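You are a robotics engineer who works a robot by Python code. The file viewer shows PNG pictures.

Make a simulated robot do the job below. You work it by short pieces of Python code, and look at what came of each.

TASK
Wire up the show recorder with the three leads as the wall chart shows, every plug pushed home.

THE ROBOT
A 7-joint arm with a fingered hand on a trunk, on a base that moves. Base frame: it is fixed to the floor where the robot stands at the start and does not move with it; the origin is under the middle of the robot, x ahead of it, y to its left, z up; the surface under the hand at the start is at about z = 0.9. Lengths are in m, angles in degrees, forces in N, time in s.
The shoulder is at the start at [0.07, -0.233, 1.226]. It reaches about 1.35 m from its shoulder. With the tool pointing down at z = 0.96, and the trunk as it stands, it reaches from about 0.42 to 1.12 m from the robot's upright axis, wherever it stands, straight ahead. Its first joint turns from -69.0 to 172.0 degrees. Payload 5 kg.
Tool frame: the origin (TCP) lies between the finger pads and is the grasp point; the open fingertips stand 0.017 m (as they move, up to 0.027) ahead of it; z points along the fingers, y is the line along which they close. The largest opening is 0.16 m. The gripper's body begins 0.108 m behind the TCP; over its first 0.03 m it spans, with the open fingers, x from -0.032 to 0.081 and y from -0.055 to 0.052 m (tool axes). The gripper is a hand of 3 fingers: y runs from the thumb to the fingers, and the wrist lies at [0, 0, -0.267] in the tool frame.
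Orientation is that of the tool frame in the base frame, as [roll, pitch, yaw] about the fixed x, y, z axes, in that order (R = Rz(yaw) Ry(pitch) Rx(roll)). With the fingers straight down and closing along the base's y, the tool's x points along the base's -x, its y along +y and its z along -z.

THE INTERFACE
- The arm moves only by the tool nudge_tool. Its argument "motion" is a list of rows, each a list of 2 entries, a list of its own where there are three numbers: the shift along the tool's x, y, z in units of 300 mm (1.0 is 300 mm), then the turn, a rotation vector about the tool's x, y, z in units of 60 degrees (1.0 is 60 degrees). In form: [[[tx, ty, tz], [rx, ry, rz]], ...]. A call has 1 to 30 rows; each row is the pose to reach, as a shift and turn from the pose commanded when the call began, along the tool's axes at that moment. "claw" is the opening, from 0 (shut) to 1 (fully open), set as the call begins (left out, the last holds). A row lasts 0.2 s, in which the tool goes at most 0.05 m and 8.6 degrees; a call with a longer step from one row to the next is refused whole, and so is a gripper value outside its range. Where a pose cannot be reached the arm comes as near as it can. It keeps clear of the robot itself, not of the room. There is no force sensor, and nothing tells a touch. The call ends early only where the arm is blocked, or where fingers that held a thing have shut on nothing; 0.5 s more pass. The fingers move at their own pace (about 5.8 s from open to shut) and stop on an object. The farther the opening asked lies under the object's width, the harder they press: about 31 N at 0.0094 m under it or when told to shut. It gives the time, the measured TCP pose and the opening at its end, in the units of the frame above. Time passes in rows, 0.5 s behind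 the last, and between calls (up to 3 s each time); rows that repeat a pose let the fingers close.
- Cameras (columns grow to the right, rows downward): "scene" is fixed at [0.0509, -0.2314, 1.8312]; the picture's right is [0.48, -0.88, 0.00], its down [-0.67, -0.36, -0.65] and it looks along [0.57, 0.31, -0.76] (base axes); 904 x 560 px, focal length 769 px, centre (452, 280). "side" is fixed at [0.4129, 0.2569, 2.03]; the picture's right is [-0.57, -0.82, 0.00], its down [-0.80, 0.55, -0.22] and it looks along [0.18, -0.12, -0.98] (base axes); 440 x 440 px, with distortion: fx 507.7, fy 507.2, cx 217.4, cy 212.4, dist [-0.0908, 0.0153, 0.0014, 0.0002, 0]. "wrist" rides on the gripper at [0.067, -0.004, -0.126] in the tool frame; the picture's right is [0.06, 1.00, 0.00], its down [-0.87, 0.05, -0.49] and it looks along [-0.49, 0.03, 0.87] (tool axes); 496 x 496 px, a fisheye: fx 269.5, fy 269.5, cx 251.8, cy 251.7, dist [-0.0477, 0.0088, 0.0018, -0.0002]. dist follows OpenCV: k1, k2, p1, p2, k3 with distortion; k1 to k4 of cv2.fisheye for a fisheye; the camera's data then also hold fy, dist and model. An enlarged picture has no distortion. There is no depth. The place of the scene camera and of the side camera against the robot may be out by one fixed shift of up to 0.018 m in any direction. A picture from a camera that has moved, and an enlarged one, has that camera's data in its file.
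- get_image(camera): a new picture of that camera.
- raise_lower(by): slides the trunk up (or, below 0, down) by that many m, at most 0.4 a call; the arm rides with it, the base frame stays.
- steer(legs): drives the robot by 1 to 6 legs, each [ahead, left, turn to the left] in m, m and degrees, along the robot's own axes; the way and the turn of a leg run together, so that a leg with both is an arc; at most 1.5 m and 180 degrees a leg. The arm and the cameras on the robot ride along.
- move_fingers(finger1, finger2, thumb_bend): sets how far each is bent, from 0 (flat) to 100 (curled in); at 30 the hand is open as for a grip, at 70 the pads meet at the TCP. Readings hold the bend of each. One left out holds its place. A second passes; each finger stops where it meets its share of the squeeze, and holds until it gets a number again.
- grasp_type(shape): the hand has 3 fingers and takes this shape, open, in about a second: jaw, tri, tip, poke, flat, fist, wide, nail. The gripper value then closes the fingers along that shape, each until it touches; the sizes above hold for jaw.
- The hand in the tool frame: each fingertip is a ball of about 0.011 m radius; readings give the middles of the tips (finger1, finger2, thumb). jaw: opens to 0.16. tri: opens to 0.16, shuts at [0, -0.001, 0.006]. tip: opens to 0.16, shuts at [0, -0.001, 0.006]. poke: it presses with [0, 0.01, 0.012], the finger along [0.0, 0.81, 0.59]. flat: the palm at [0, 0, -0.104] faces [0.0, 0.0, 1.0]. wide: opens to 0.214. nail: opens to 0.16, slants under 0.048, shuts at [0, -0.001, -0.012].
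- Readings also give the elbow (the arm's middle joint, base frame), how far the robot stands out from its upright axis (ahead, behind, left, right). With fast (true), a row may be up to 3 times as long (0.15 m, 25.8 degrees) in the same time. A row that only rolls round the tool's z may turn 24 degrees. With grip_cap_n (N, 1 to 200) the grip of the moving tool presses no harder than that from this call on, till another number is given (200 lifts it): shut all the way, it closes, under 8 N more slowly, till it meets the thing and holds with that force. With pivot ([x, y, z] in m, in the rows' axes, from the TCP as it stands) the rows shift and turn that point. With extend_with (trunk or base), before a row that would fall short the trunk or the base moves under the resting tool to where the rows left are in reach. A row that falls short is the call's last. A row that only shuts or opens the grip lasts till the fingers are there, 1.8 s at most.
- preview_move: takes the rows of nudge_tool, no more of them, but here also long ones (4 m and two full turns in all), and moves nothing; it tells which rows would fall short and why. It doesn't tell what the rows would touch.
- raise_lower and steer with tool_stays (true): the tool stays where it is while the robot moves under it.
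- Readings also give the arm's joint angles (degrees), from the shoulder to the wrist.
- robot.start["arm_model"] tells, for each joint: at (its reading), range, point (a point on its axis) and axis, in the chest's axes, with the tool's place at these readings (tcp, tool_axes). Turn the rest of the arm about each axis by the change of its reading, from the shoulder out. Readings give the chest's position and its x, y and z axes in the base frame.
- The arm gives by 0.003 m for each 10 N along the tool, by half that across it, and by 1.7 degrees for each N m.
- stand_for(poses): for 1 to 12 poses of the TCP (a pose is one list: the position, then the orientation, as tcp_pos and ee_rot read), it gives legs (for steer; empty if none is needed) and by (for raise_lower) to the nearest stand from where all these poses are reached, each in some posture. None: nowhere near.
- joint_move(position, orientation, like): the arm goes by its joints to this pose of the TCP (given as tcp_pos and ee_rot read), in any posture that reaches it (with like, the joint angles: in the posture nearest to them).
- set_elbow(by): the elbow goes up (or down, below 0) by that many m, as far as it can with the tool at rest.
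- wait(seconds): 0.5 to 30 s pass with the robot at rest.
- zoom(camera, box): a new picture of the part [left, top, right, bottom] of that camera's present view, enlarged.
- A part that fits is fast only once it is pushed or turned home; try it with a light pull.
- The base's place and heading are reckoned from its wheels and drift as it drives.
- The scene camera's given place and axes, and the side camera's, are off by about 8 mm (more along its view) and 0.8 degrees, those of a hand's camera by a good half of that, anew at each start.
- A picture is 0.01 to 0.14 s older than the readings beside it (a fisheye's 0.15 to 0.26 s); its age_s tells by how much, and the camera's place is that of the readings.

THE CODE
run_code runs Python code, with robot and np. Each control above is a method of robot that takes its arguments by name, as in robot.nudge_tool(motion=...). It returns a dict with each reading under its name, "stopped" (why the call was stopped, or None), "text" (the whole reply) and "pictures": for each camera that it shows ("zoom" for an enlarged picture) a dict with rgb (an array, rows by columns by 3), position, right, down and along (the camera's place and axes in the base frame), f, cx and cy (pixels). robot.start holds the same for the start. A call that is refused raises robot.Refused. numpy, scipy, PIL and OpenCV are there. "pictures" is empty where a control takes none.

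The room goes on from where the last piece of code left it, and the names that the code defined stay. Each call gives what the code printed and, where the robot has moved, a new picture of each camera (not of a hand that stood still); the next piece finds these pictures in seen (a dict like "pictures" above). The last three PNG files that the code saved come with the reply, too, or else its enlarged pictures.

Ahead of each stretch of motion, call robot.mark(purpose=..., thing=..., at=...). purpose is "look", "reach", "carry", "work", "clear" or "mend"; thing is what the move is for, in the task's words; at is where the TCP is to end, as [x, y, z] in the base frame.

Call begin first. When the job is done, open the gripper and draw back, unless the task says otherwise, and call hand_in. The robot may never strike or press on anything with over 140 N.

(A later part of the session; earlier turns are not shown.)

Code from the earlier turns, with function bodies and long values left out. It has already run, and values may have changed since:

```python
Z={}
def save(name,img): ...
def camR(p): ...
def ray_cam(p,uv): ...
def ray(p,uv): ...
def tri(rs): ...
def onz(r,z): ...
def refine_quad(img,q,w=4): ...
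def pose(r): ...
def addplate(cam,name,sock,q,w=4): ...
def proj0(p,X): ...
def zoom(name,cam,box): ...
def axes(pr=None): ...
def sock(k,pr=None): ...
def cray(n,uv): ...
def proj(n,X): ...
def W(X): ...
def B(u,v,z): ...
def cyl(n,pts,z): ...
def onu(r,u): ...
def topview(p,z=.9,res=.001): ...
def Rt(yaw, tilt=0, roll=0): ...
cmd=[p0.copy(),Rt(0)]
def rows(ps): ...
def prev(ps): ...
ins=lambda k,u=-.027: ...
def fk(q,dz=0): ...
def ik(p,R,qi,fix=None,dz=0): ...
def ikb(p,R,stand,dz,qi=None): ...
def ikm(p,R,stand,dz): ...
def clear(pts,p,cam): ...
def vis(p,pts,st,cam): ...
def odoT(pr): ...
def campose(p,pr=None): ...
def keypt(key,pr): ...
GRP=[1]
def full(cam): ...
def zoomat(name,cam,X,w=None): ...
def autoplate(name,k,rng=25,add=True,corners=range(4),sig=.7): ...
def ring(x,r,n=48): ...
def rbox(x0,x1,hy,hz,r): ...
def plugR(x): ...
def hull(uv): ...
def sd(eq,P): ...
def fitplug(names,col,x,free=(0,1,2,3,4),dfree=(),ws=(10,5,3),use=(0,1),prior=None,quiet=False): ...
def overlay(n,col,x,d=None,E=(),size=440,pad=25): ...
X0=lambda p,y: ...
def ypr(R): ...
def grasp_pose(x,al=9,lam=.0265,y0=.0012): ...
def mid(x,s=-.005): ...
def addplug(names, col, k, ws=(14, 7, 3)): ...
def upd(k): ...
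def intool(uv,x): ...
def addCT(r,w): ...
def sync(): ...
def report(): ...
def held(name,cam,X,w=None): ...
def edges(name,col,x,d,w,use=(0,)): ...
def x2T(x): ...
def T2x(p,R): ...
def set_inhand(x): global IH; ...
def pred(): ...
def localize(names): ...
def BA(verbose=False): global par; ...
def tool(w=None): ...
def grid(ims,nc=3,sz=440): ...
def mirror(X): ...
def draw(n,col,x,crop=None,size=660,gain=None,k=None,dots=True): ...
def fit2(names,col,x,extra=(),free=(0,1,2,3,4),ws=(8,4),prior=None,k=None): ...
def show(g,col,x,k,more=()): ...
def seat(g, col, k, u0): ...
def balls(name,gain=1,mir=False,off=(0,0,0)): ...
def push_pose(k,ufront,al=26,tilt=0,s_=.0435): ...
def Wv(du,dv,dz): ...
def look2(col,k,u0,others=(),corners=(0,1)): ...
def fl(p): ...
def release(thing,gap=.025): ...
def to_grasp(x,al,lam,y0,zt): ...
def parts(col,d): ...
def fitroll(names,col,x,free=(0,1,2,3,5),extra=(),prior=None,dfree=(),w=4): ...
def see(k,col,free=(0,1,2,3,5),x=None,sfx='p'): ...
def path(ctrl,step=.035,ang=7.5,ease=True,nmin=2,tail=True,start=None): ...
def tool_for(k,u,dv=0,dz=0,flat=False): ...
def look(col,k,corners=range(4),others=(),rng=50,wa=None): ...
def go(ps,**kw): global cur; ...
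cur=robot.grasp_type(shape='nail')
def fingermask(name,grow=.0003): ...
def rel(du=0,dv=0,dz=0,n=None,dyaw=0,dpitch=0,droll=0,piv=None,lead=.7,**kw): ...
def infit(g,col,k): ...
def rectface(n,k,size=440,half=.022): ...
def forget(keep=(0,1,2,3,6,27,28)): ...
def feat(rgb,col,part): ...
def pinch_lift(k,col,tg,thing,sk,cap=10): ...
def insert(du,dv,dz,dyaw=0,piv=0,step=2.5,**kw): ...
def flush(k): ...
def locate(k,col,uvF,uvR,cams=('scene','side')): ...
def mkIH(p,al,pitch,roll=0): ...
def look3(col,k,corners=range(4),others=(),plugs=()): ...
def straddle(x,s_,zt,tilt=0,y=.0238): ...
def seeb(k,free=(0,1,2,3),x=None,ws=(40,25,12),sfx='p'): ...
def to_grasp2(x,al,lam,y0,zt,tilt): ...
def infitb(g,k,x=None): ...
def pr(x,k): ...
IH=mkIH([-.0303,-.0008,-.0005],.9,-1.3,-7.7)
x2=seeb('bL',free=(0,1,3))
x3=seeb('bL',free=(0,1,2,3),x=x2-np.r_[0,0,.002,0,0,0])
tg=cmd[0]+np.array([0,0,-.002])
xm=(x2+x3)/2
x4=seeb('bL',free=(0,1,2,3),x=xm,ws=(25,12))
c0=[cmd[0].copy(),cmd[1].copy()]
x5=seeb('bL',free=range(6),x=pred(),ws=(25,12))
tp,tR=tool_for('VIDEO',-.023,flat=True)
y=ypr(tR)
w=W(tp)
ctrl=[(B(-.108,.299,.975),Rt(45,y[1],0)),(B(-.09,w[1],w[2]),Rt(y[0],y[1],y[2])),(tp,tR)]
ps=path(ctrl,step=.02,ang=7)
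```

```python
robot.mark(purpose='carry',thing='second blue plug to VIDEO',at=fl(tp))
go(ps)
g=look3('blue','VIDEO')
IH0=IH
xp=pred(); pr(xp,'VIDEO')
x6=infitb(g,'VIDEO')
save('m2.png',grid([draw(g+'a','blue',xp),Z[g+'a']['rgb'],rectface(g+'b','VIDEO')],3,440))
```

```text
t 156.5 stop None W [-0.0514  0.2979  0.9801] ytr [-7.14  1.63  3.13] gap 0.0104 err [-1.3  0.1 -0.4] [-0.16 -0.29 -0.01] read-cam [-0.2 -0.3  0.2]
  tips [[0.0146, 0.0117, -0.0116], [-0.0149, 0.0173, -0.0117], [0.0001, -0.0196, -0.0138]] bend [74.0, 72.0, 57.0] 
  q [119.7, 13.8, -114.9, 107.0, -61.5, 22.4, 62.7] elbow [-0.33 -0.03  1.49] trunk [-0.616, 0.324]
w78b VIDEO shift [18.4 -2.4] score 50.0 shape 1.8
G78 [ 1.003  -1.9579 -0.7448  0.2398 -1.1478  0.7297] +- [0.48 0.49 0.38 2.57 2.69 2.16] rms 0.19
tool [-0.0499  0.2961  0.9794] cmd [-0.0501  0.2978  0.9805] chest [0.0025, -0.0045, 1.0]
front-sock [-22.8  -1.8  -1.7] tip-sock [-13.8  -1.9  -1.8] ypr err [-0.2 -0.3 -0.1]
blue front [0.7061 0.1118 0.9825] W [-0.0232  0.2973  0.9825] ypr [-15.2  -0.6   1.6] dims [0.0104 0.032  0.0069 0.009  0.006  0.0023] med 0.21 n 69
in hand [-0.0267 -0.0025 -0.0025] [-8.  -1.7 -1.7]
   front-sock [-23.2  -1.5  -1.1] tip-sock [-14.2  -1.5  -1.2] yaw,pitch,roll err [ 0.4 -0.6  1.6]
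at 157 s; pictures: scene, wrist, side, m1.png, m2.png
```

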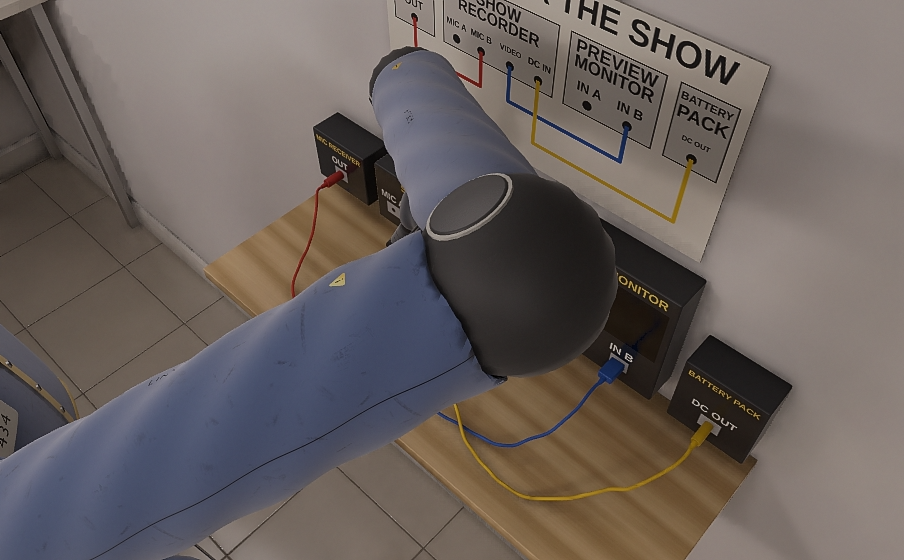

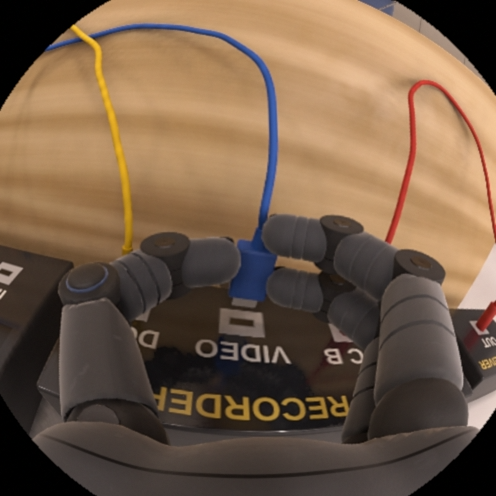

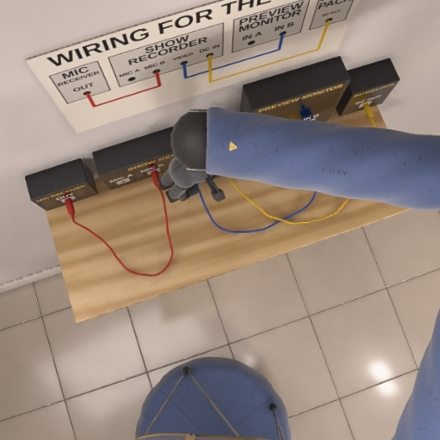

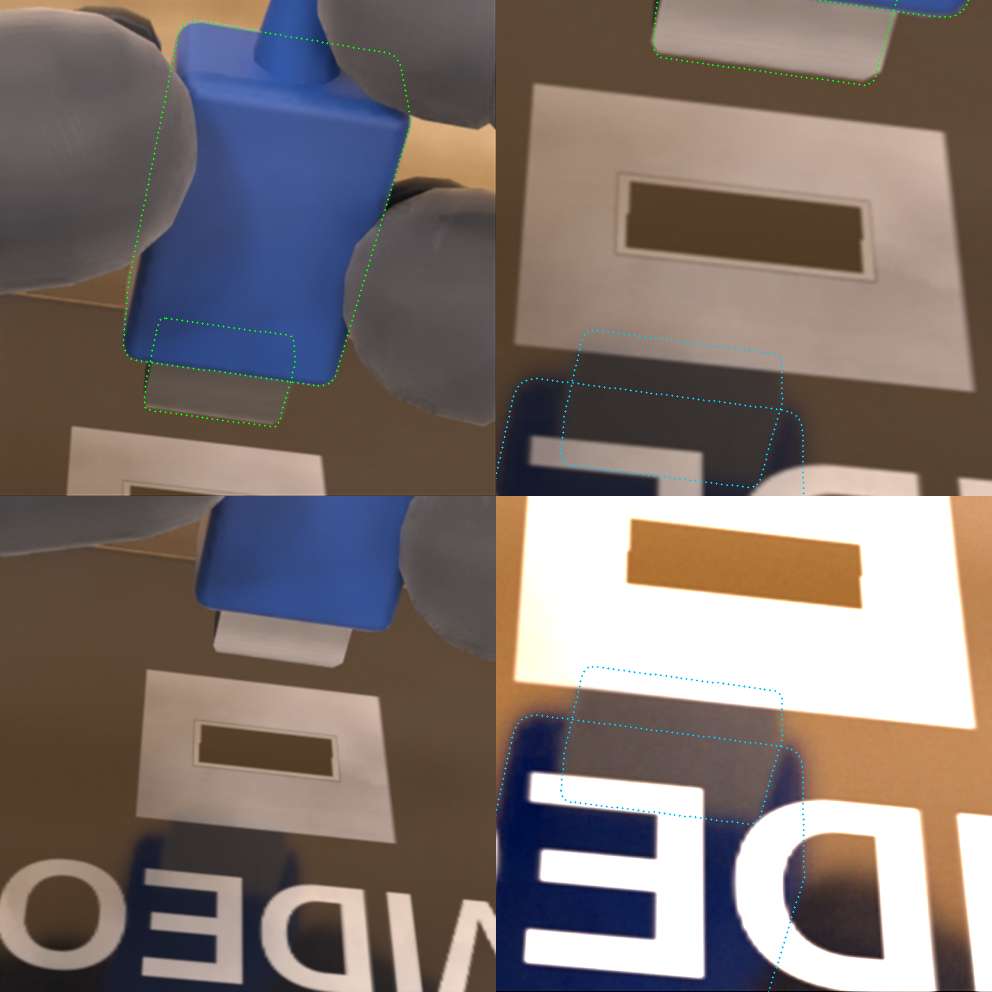

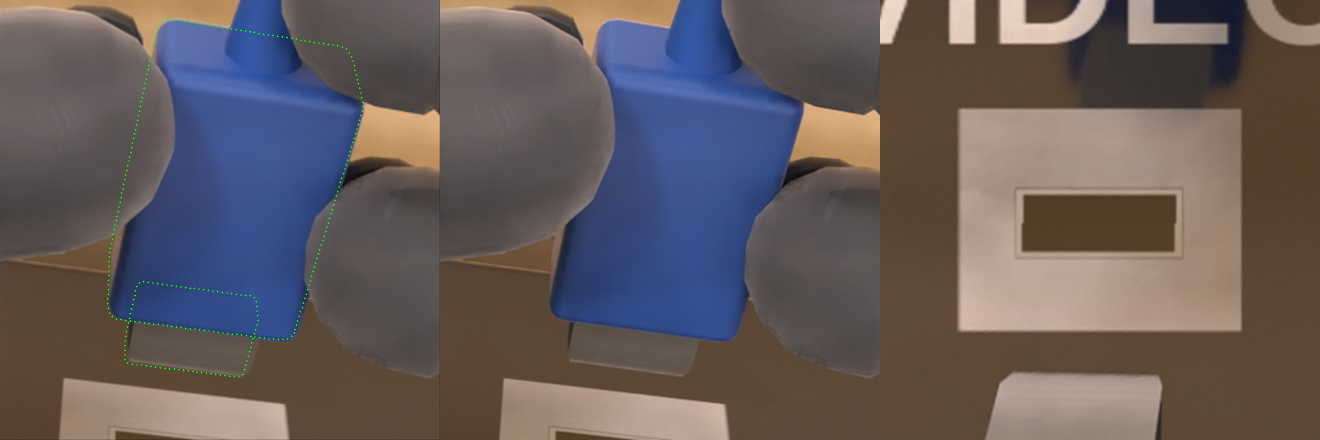

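```python
robot.mark(purpose='carry',thing='second blue plug to VIDEO',at=fl(cmd[0]+Wv(12,1.5,.9)))
rel(12,1.5,.9,n=5,dyaw=-.1,dpitch=.4,droll=-1.4,piv=.009)
g=look3('blue','VIDEO')
xp=pred(); pr(xp,'VIDEO'); show(g,'blue',xp,'VIDEO')
save('m2.png',grid([Z[g+'a']['rgb'],rectface(g+'b','VIDEO')],2,440))
```

```text
t 157.6 stop None W [-0.0398  0.2983  0.9818] ytr [-7.01  1.98  1.86] gap 0.0104 err [-1.7 -1.   0.6] [ 0.06 -0.14  0.17] read-cam [ 0.1  0.6 -1.2]
  tips [[0.0146, 0.0117, -0.0116], [-0.0149, 0.0173, -0.0117], [0.0001, -0.0196, -0.0138]] bend [74.0, 72.0, 57.0] 
  q [119.8, 12.4, -115.1, 105.4, -62.2, 22.2, 62.2] elbow [-0.32 -0.02  1.49] trunk [-0.616, 0.324]
w79b VIDEO shift [-3.  7.] score 38.0 shape 4.6
G79 [-0.1358  0.4598 -0.9551 -0.0028 -0.3833  1.9011] +- [0.45 0.44 0.44 2.83 2.46 2.58] rms 2.27
tool [-0.04    0.2987  0.9809] cmd [-0.0381  0.2993  0.9812] chest [0.0026, -0.0045, 1.0]
front-sock [-13.4   1.2   0.6] tip-sock [-4.4  1.3  0.6] ypr err [ 0.5 -0.1  0.5]
at 158 s; pictures: scene, wrist, side, m1.png, m2.png
```

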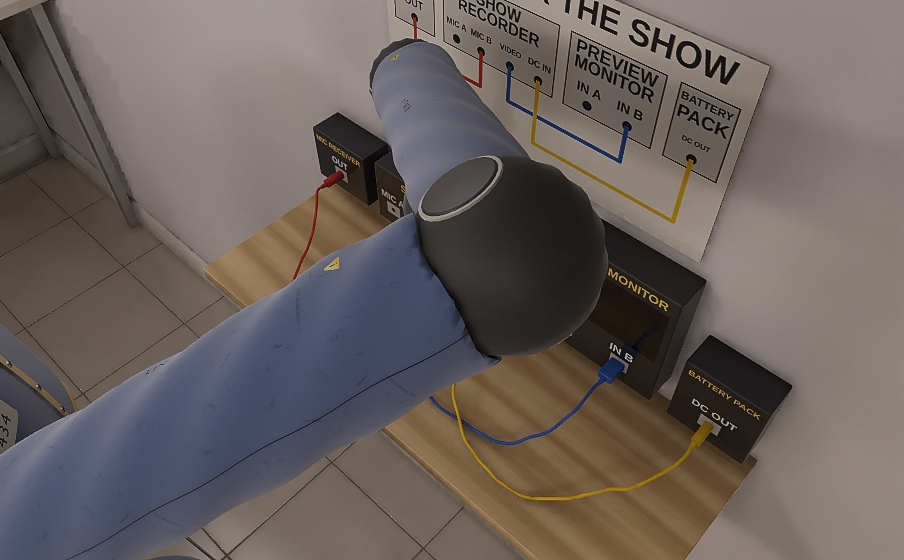

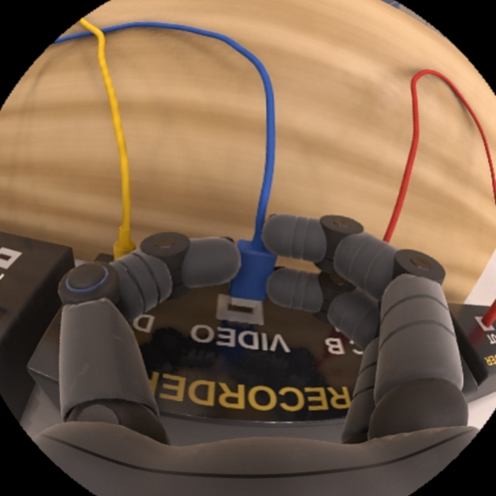

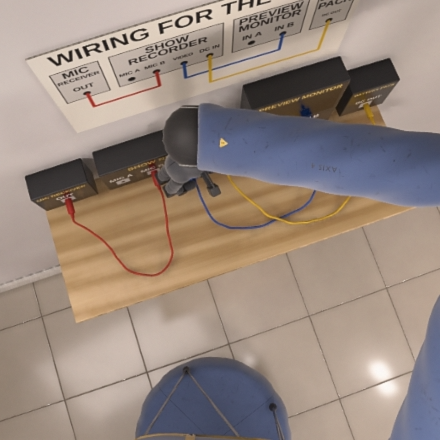

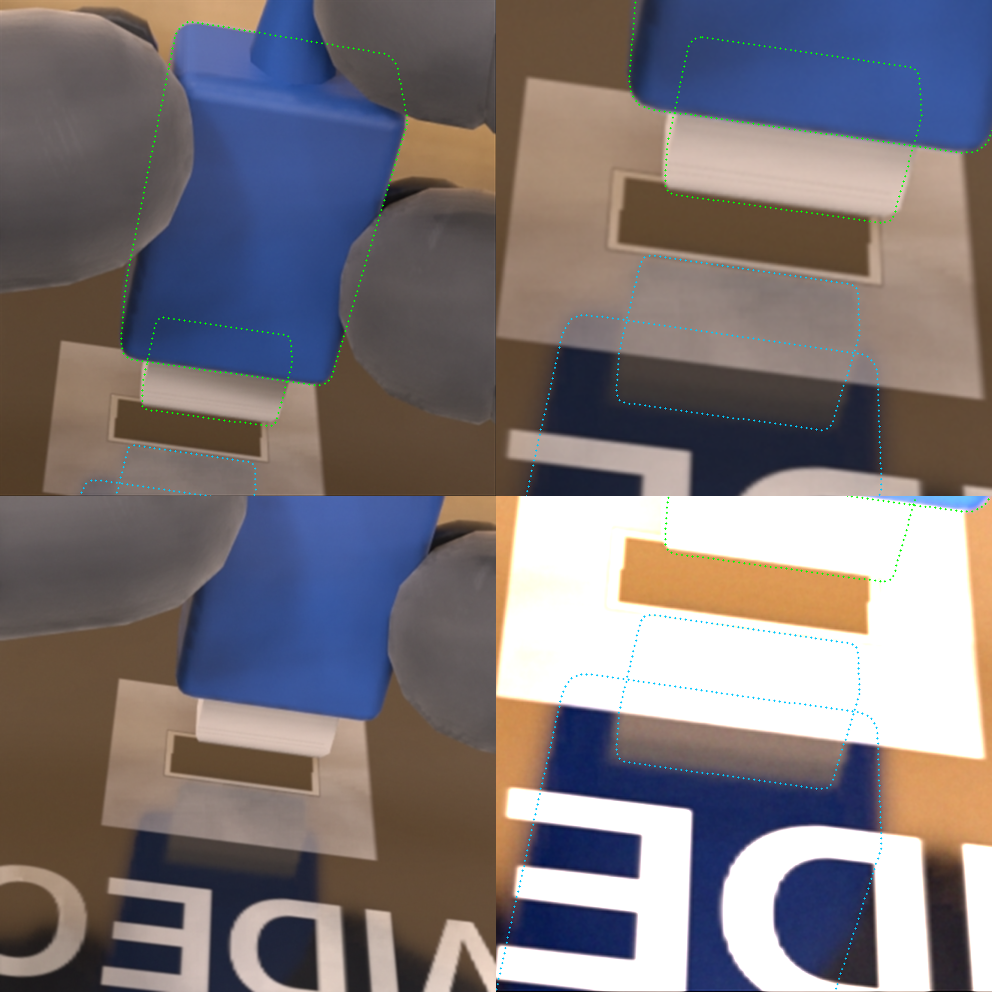

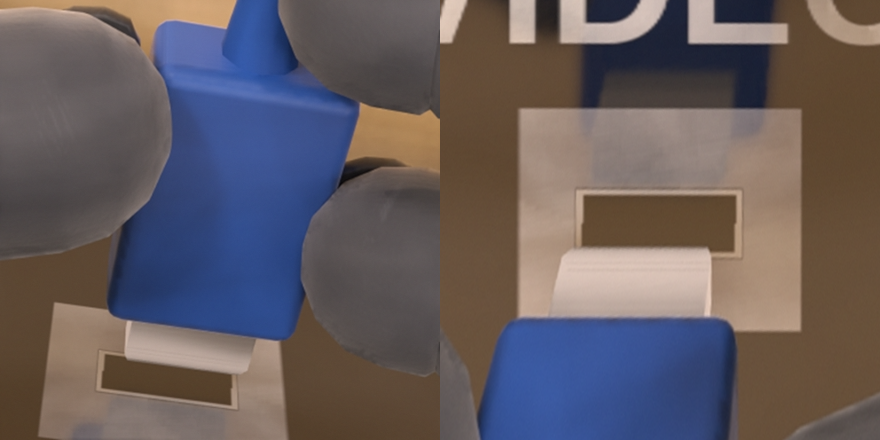

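```python
robot.mark(purpose='work',thing='second blue plug into VIDEO',at=fl(cmd[0]+Wv(13.4,-1.2,-.6)))
rel(3.3,-1.2,-.6,n=3,dyaw=-.3,droll=-.2,piv=.009)
im=flush('VIDEO'); g='w%db'%GRP[0]
save('m1.png',grid([im,Z[g]['rgb']],2,660))
```

```text
t 158.3 stop None W [-0.0357  0.2992  0.9803] ytr [-6.99  2.05  1.86] gap 0.0103 err [-0.9  0.9 -0.3] [ 0.39 -0.03  0.37] read-cam [ 0.2 -0.3 -0.7]
  tips [[0.0146, 0.0117, -0.0116], [-0.0149, 0.0173, -0.0117], [0.0001, -0.0196, -0.0138]] bend [74.0, 72.0, 57.0] 
  q [119.7, 12.2, -115.2, 104.9, -62.2, 22.2, 61.8] elbow [-0.32 -0.02  1.49] trunk [-0.616, 0.324]
tool [-0.0357  0.2992  0.9803] cmd [-0.0348  0.2983  0.9806] chest [0.0025, -0.0044, 1.0]
at 158 s; pictures: scene, wrist, side, m1.png
```

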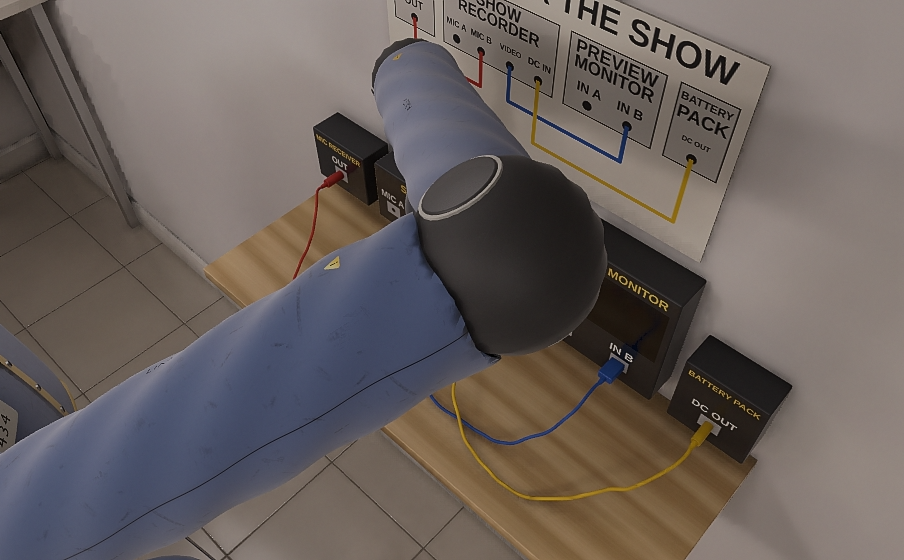

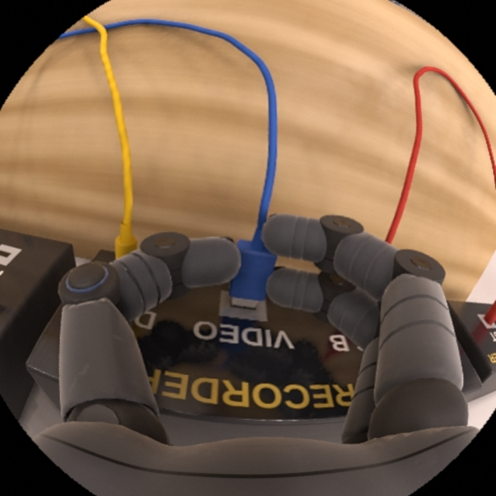

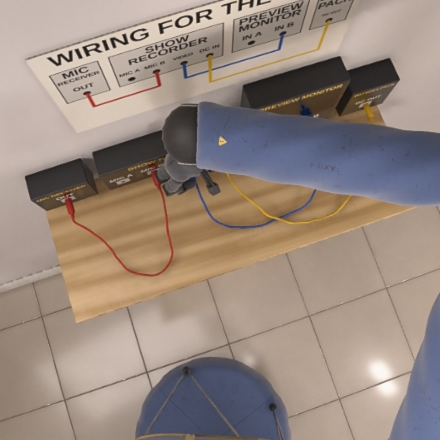

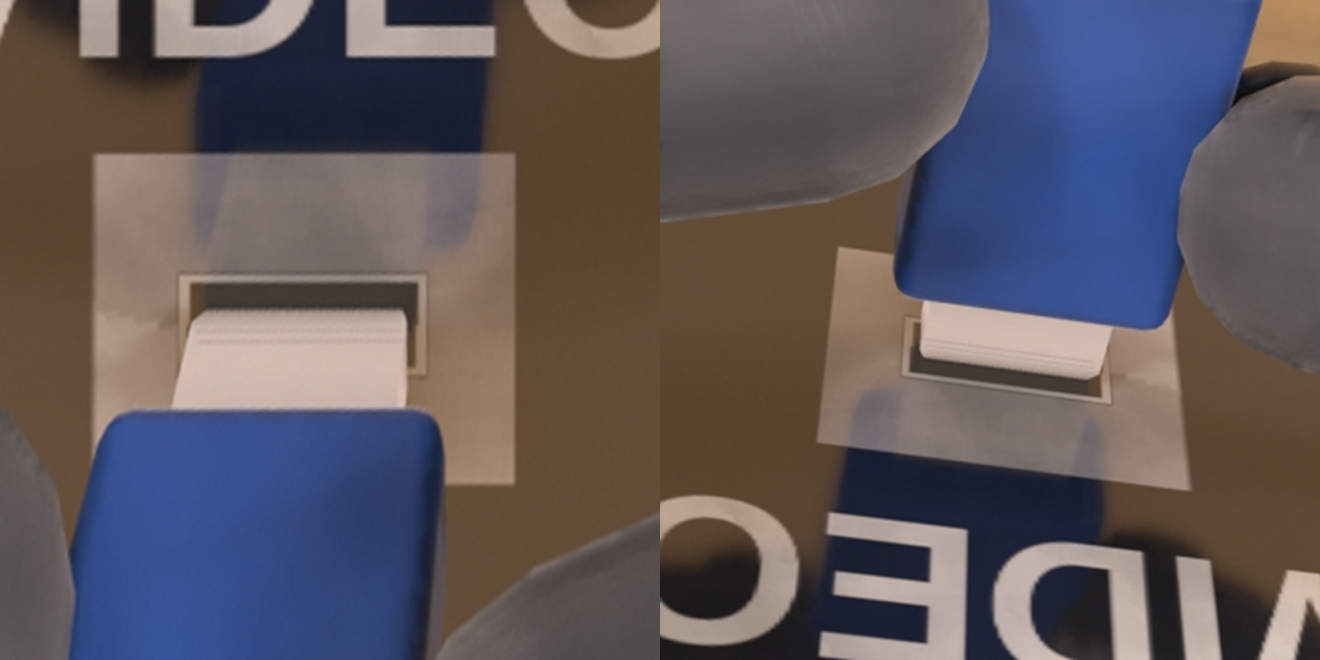

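```python
robot.mark(purpose='work',thing='second blue plug into VIDEO',at=fl(cmd[0]+Wv(10,0,0)))
rel(13,0,0,n=7)
im=flush('VIDEO'); g='w%db'%GRP[0]
save('m1.png',grid([im,Z[g]['rgb']],2,660))
```

```text
t 159.9 stop None W [-0.0257  0.2987  0.9806] ytr [-7.1   2.02  1.77] gap 0.0103 err [-3.9  0.4 -0.1] [ 0.27 -0.07  0.28] read-cam [ 0.   1.  -0.1]
  tips [[0.0146, 0.0117, -0.0116], [-0.0149, 0.0173, -0.0117], [0.0001, -0.0196, -0.0138]] bend [74.0, 72.0, 57.0] 
  q [119.4, 11.5, -115.4, 103.1, -62.4, 22.7, 60.8] elbow [-0.31 -0.01  1.49] trunk [-0.616, 0.324]
tool [-0.0257  0.2987  0.9806] cmd [-0.0218  0.2983  0.9806] chest [0.0013, -0.0041, 1.0]
at 160 s; pictures: scene, wrist, side, m1.png
```

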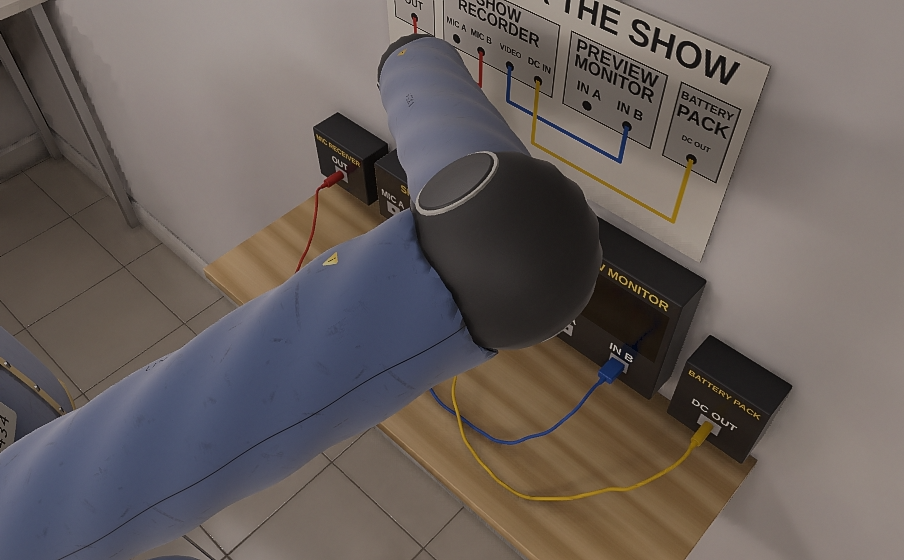

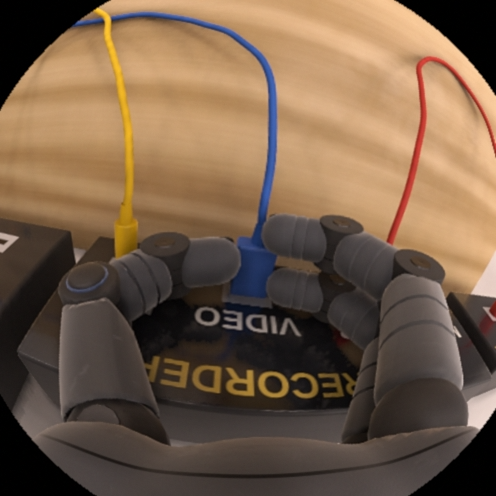

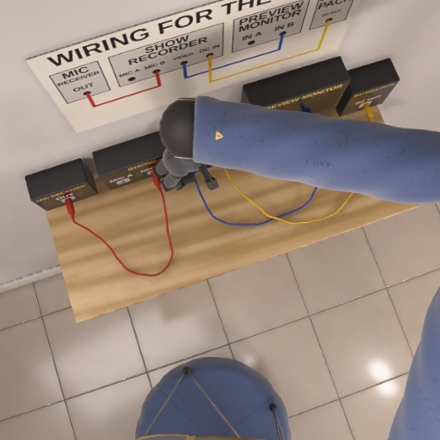

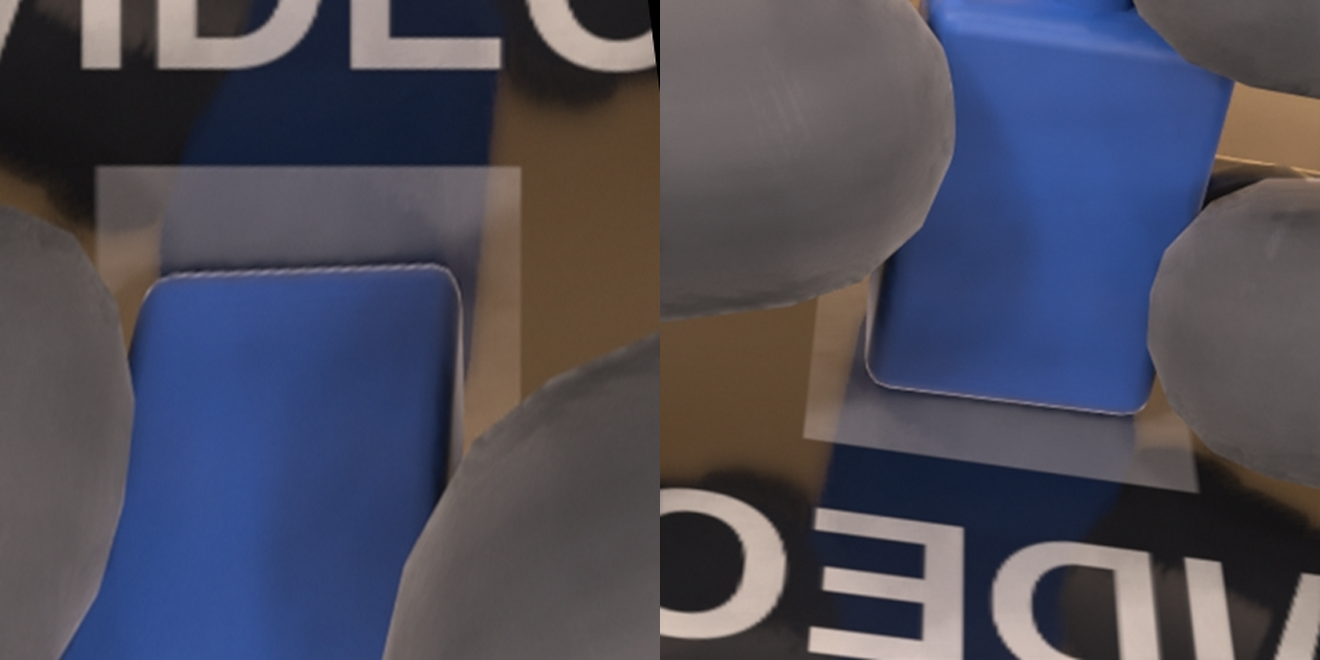

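```python
robot.mark(purpose='work',thing='second blue plug home in VIDEO',at=fl(cmd[0]+Wv(3,0,0)))
im0=im
rel(3,0,0,n=3,dyaw=-.8,piv=0)
im=flush('VIDEO'); g='w%db'%GRP[0]
save('m1.png',grid([im0,im],2,660))
```

```text
t 160.6 stop None W [-0.0245  0.2984  0.9812] ytr [-8.02  1.71  1.38] gap 0.0104 err [-5.7 -0.3  0.6] [ 0.15 -0.37 -0.11] read-cam [0.7 0.9 0.8]
  tips [[0.0157, 0.0132, -0.011], [-0.0149, 0.0173, -0.0117], [0.0001, -0.0196, -0.0138]] bend [73.0, 72.0, 57.0] 
  q [119.3, 11.1, -115.4, 102.4, -62.9, 23.1, 61.4] elbow [-0.31 -0.01  1.48] trunk [-0.616, 0.324]
tool [-0.0245  0.2984  0.9812] cmd [-0.0188  0.2987  0.9806] chest [0.0009, -0.0037, 1.0]
at 161 s; pictures: scene, wrist, side, m1.png
```

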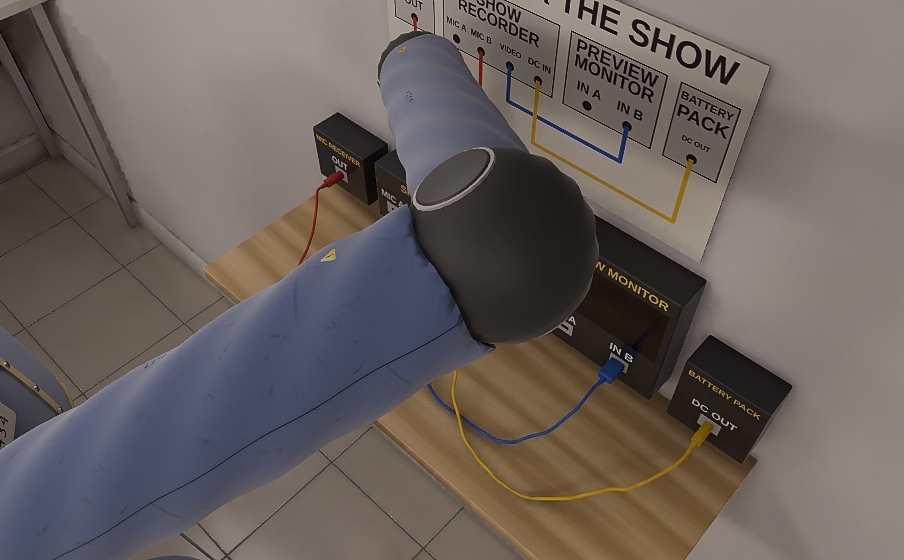

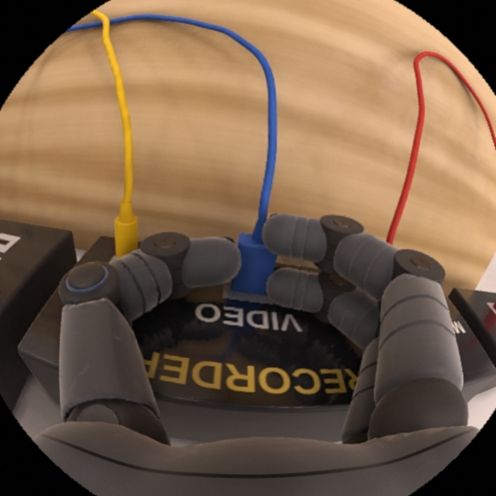

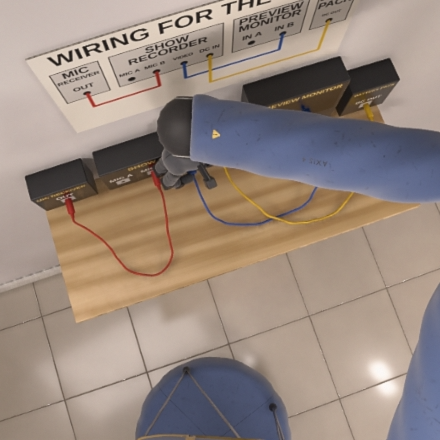

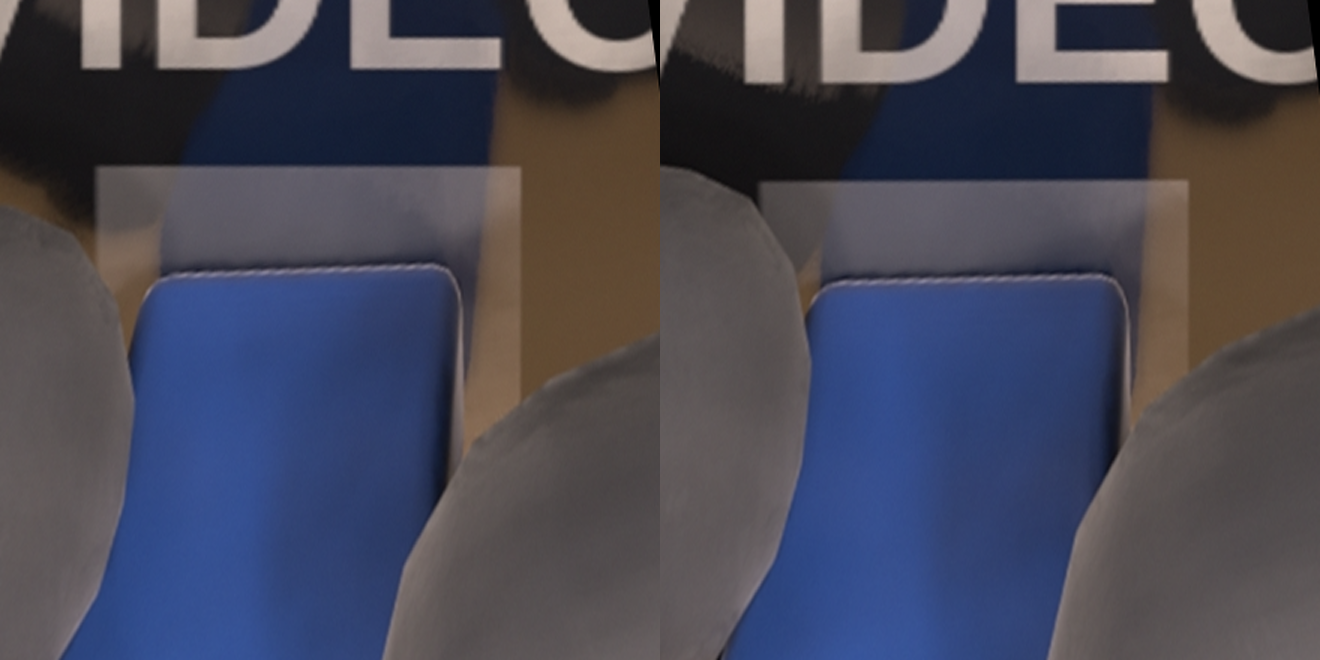

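```python
robot.mark(purpose='work',thing='second blue plug in VIDEO (light pull)',at=fl(cmd[0]+Wv(-7.2,0,0)))
im0=im
rel(-7.2,0,0,n=4)
im=flush('VIDEO'); g='w%db'%GRP[0]
save('m1.png',grid([im0,im],2,660))
```

```text
t 161.5 stop None W [-0.0247  0.2992  0.9827] ytr [-8.09  1.99  1.59] gap 0.0104 err [1.3 0.6 2.1] [ 0.08 -0.09  0.1 ] read-cam [ 0.2 -0.5 -1.7]
  tips [[0.0157, 0.0132, -0.011], [-0.0149, 0.0173, -0.0117], [0.0001, -0.0196, -0.0138]] bend [73.0, 72.0, 57.0] 
  q [119.7, 11.4, -115.7, 103.2, -62.2, 22.7, 62.0] elbow [-0.32 -0.01  1.49] trunk [-0.616, 0.324]
tool [-0.0247  0.2992  0.9827] cmd [-0.026   0.2987  0.9806] chest [0.0026, -0.0043, 1.0]
at 162 s; pictures: scene, wrist, side, m1.png
```

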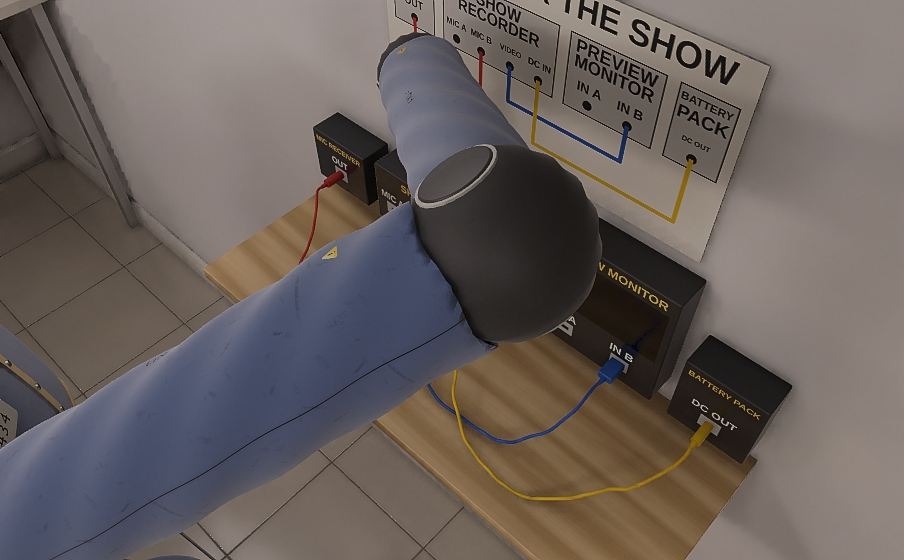

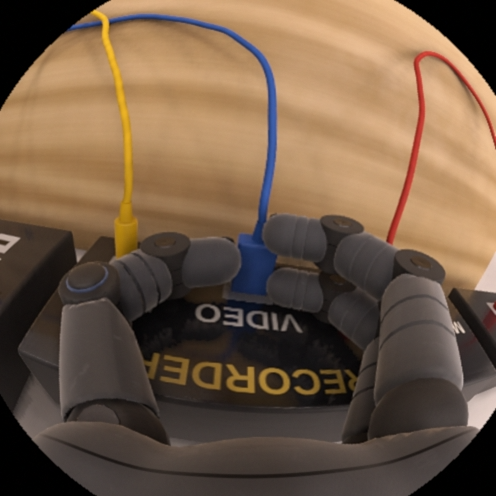

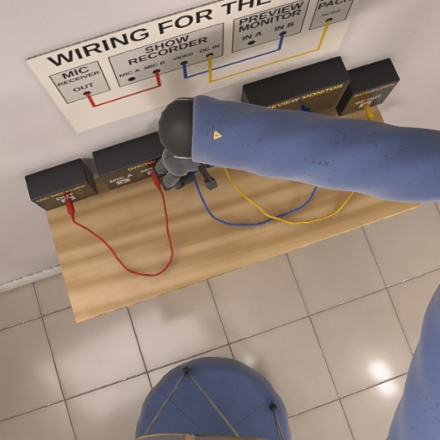

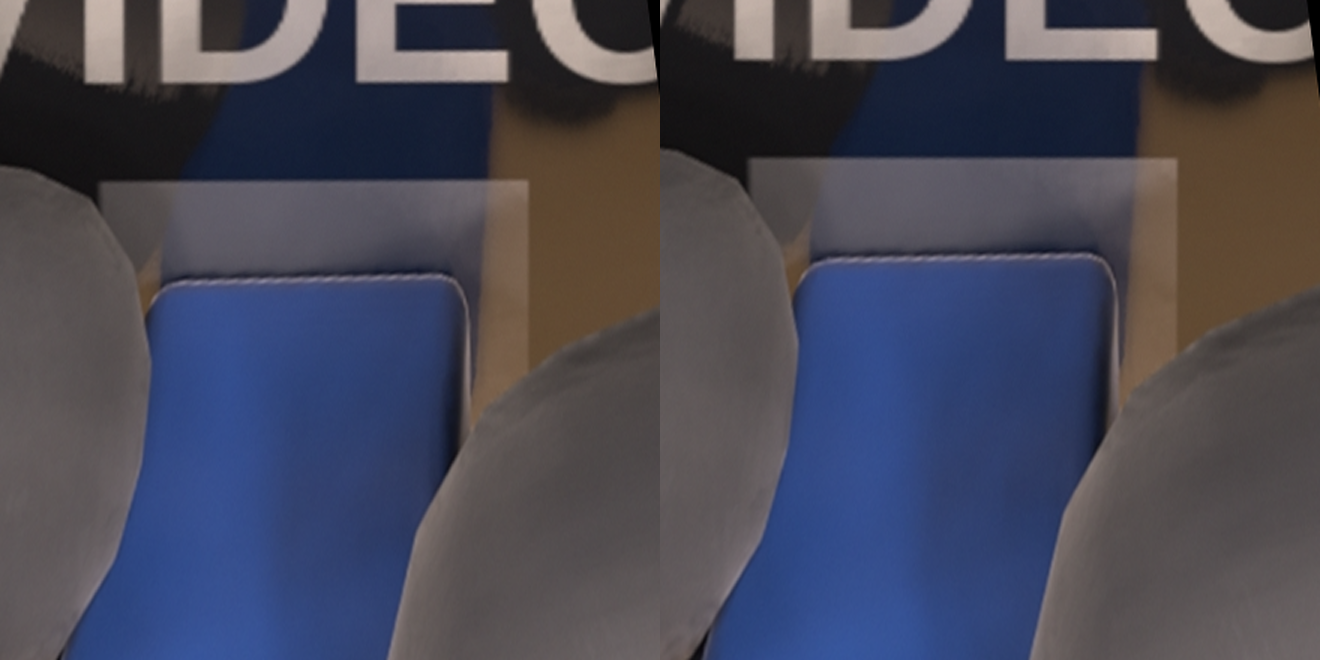

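```python
robot.mark(purpose='work',thing='second blue plug in VIDEO (light pull)',at=fl(cmd[0]+Wv(-1.3,0,0)))
rel(-1.3,0,0,n=2)
im=flush('VIDEO'); g='w%db'%GRP[0]
save('m1.png',grid([im0,im],2,660))
```

```text
t 162.0 stop None W [-0.0253  0.2993  0.9825] ytr [-8.13  1.96  1.59] gap 0.0103 err [2.  0.6 1.9] [ 0.04 -0.12  0.09] read-cam [-0.2 -1.1 -2.1]
  tips [[0.0149, 0.0119, -0.0114], [-0.0149, 0.0173, -0.0117], [0.0001, -0.0196, -0.0138]] bend [73.0, 72.0, 57.0] 
  q [119.7, 11.4, -115.6, 103.3, -62.3, 22.7, 62.1] elbow [-0.31 -0.01  1.49] trunk [-0.616, 0.324]
tool [-0.0253  0.2993  0.9825] cmd [-0.0273  0.2987  0.9806] chest [0.0031, -0.0046, 1.0]
at 162 s; pictures: scene, wrist, side, m1.png
```

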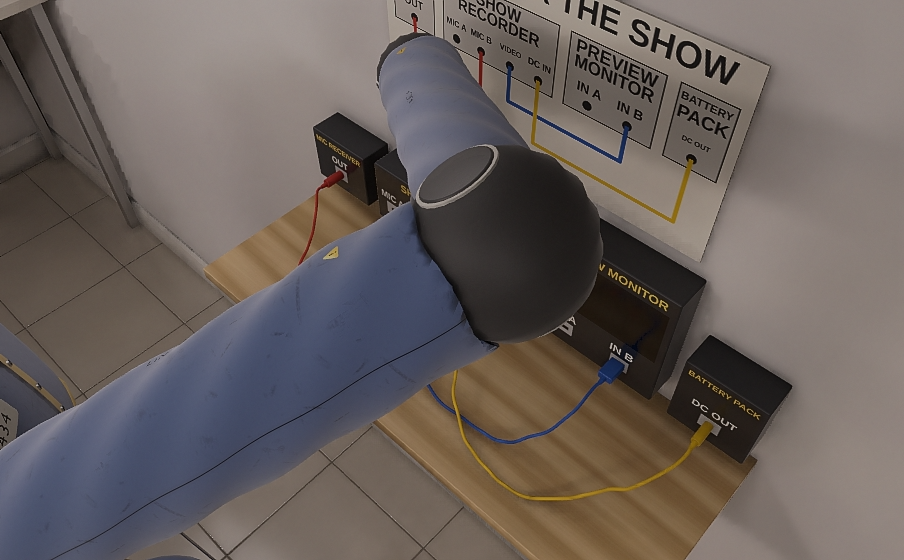

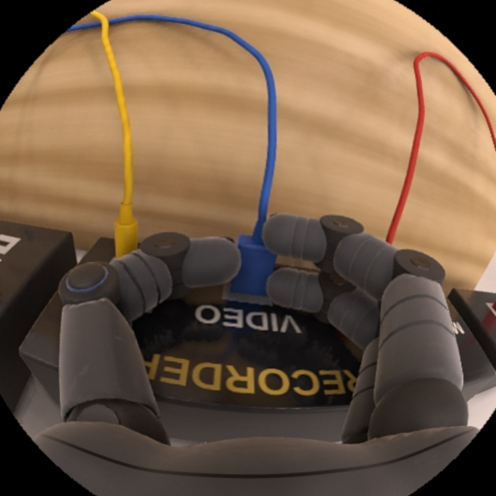

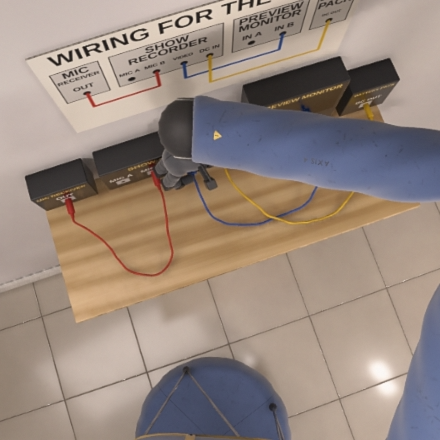

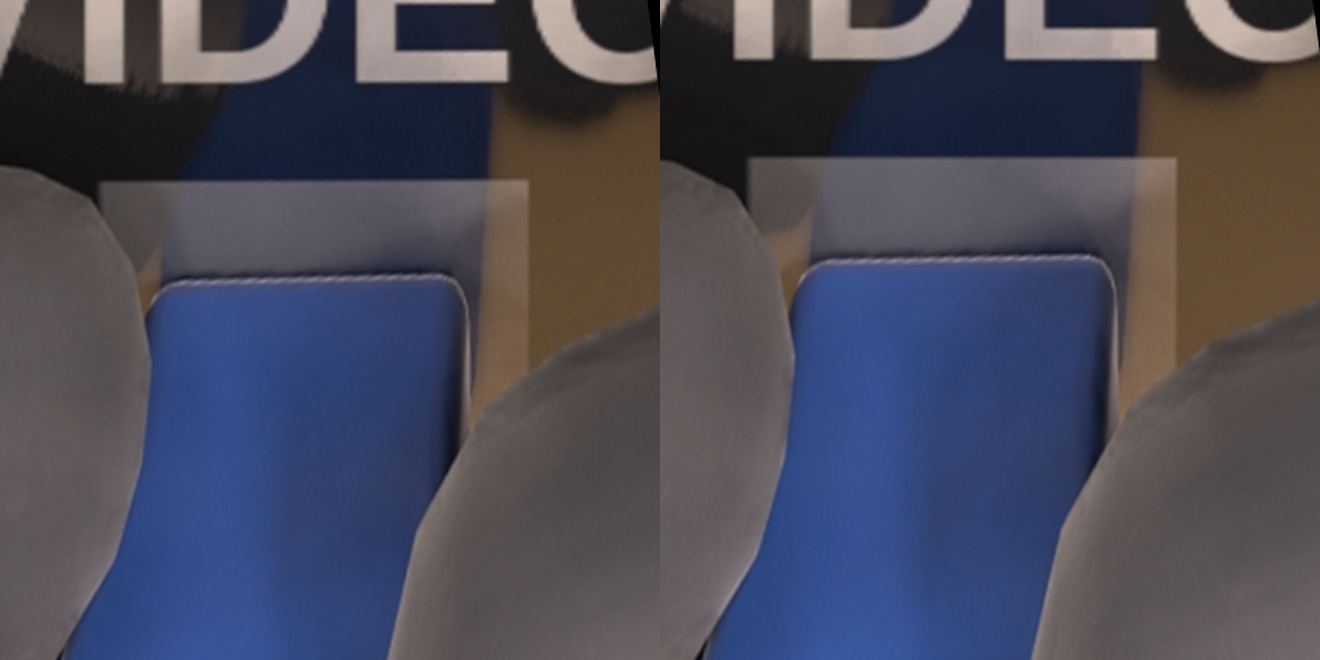

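```python
c=[cmd[0].copy(),cmd[1].copy()]
ps=[(c[0]+Wv(a,0,b),c[1]) for a,b in((2,0),(2,.3),(1,1),(0,4),(-2,12),(-7,26))]
robot.mark(purpose='clear',thing='second blue plug in VIDEO',at=fl(ps[-1][0])); go(ps,claw=.031/.16)
ims=[]
for k in ('VIDEO','MICB','DCIN'):
    zoomat('chk'+k,'wrist',sock(k)-axes()[0]*.008); ims+= [rectface('chk'+k,k),Z['chk'+k]['rgb']]
save('m1.png',grid(ims,2,440))
```

```text
t 163.7 stop None W [-0.0357  0.2973  1.0058] ytr [-8.07  1.93  1.49] gap 0.03 err [-1.4 -1.3 -0.9] [ 0.11 -0.15  0.  ] read-cam [-0.4  2.1 -0.7]
  tips [[0.0147, 0.0259, -0.0106], [-0.0149, 0.0258, -0.0122], [0.0002, -0.0283, -0.013]] bend [67.0, 67.0, 52.0] 
  q [121.2, 12.3, -114.3, 104.4, -63.5, 24.2, 62.4] elbow [-0.33 -0.02  1.5 ] trunk [-0.616, 0.324]
at 164 s; pictures: scene, wrist, side, m1.png
```

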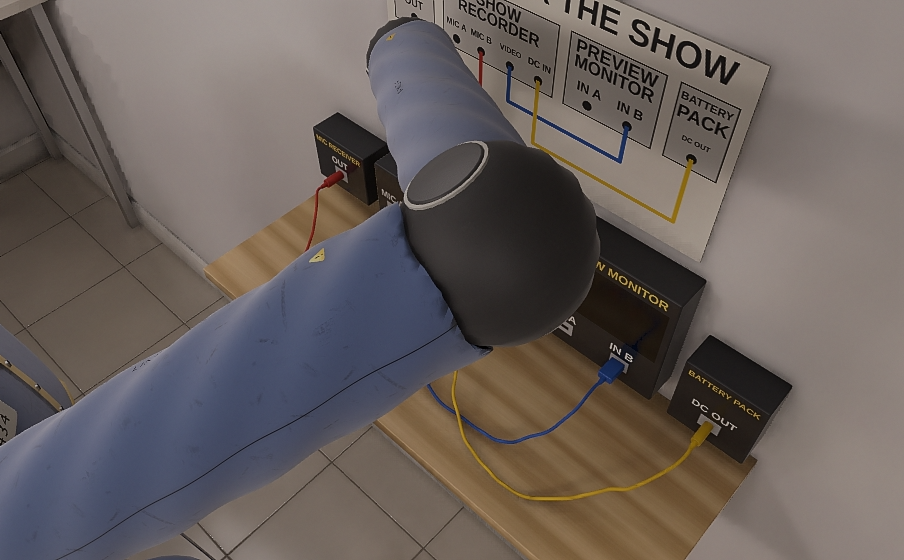

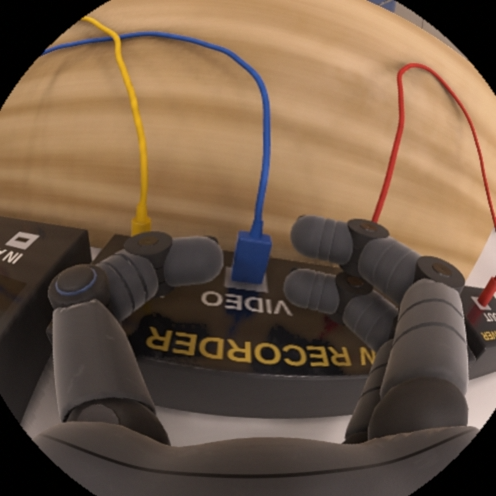

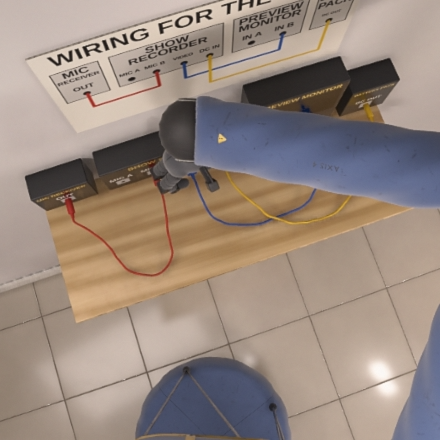

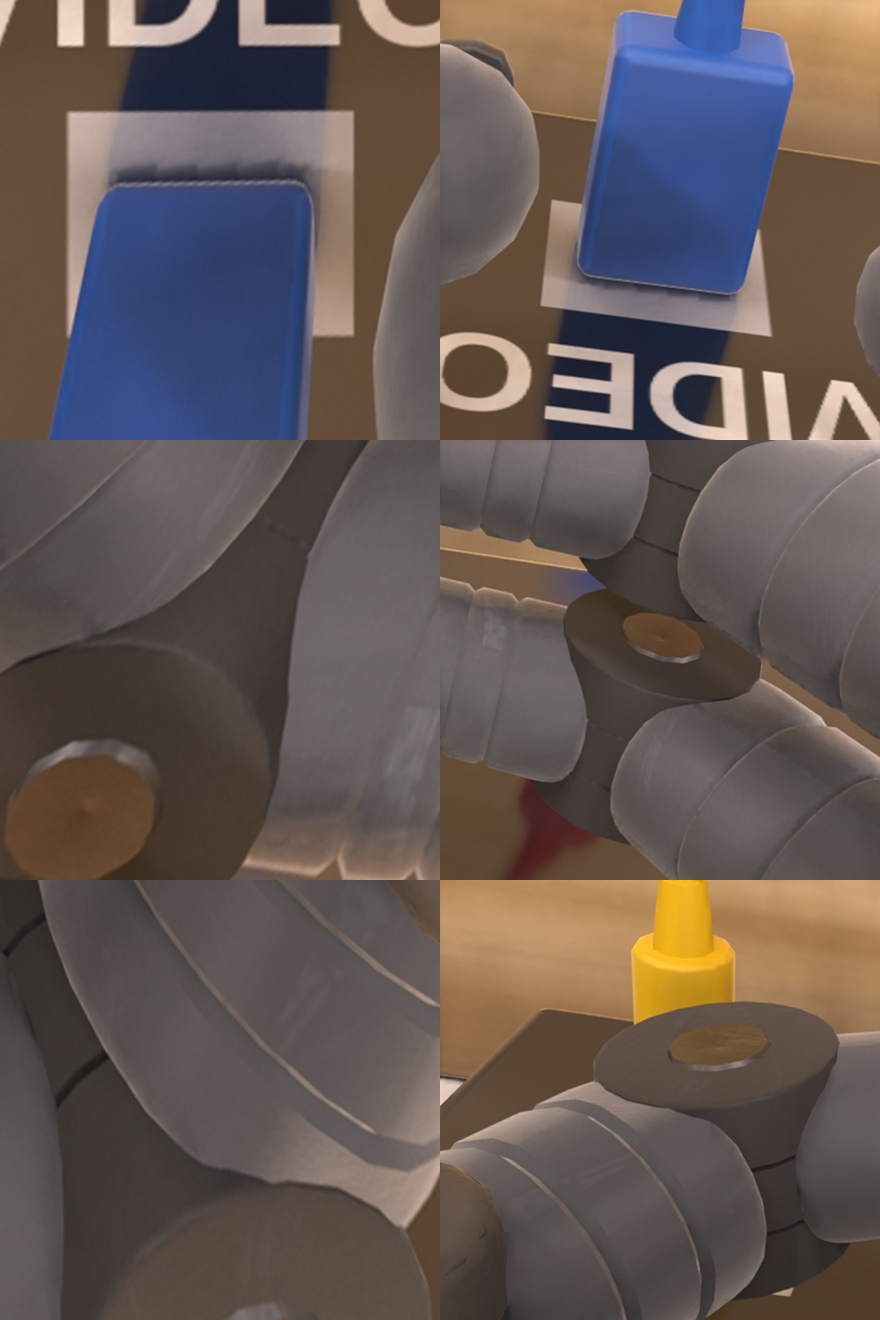

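```python
save('m1.png',grid([rectface('chkINB','INB',660,.018),rectface('chkVIDEO','VIDEO',660,.018),Z['chkINB']['rgb'],Z['chkVIDEO']['rgb']],2,660))
```

```text
at 164 s; pictures: m1.png
```

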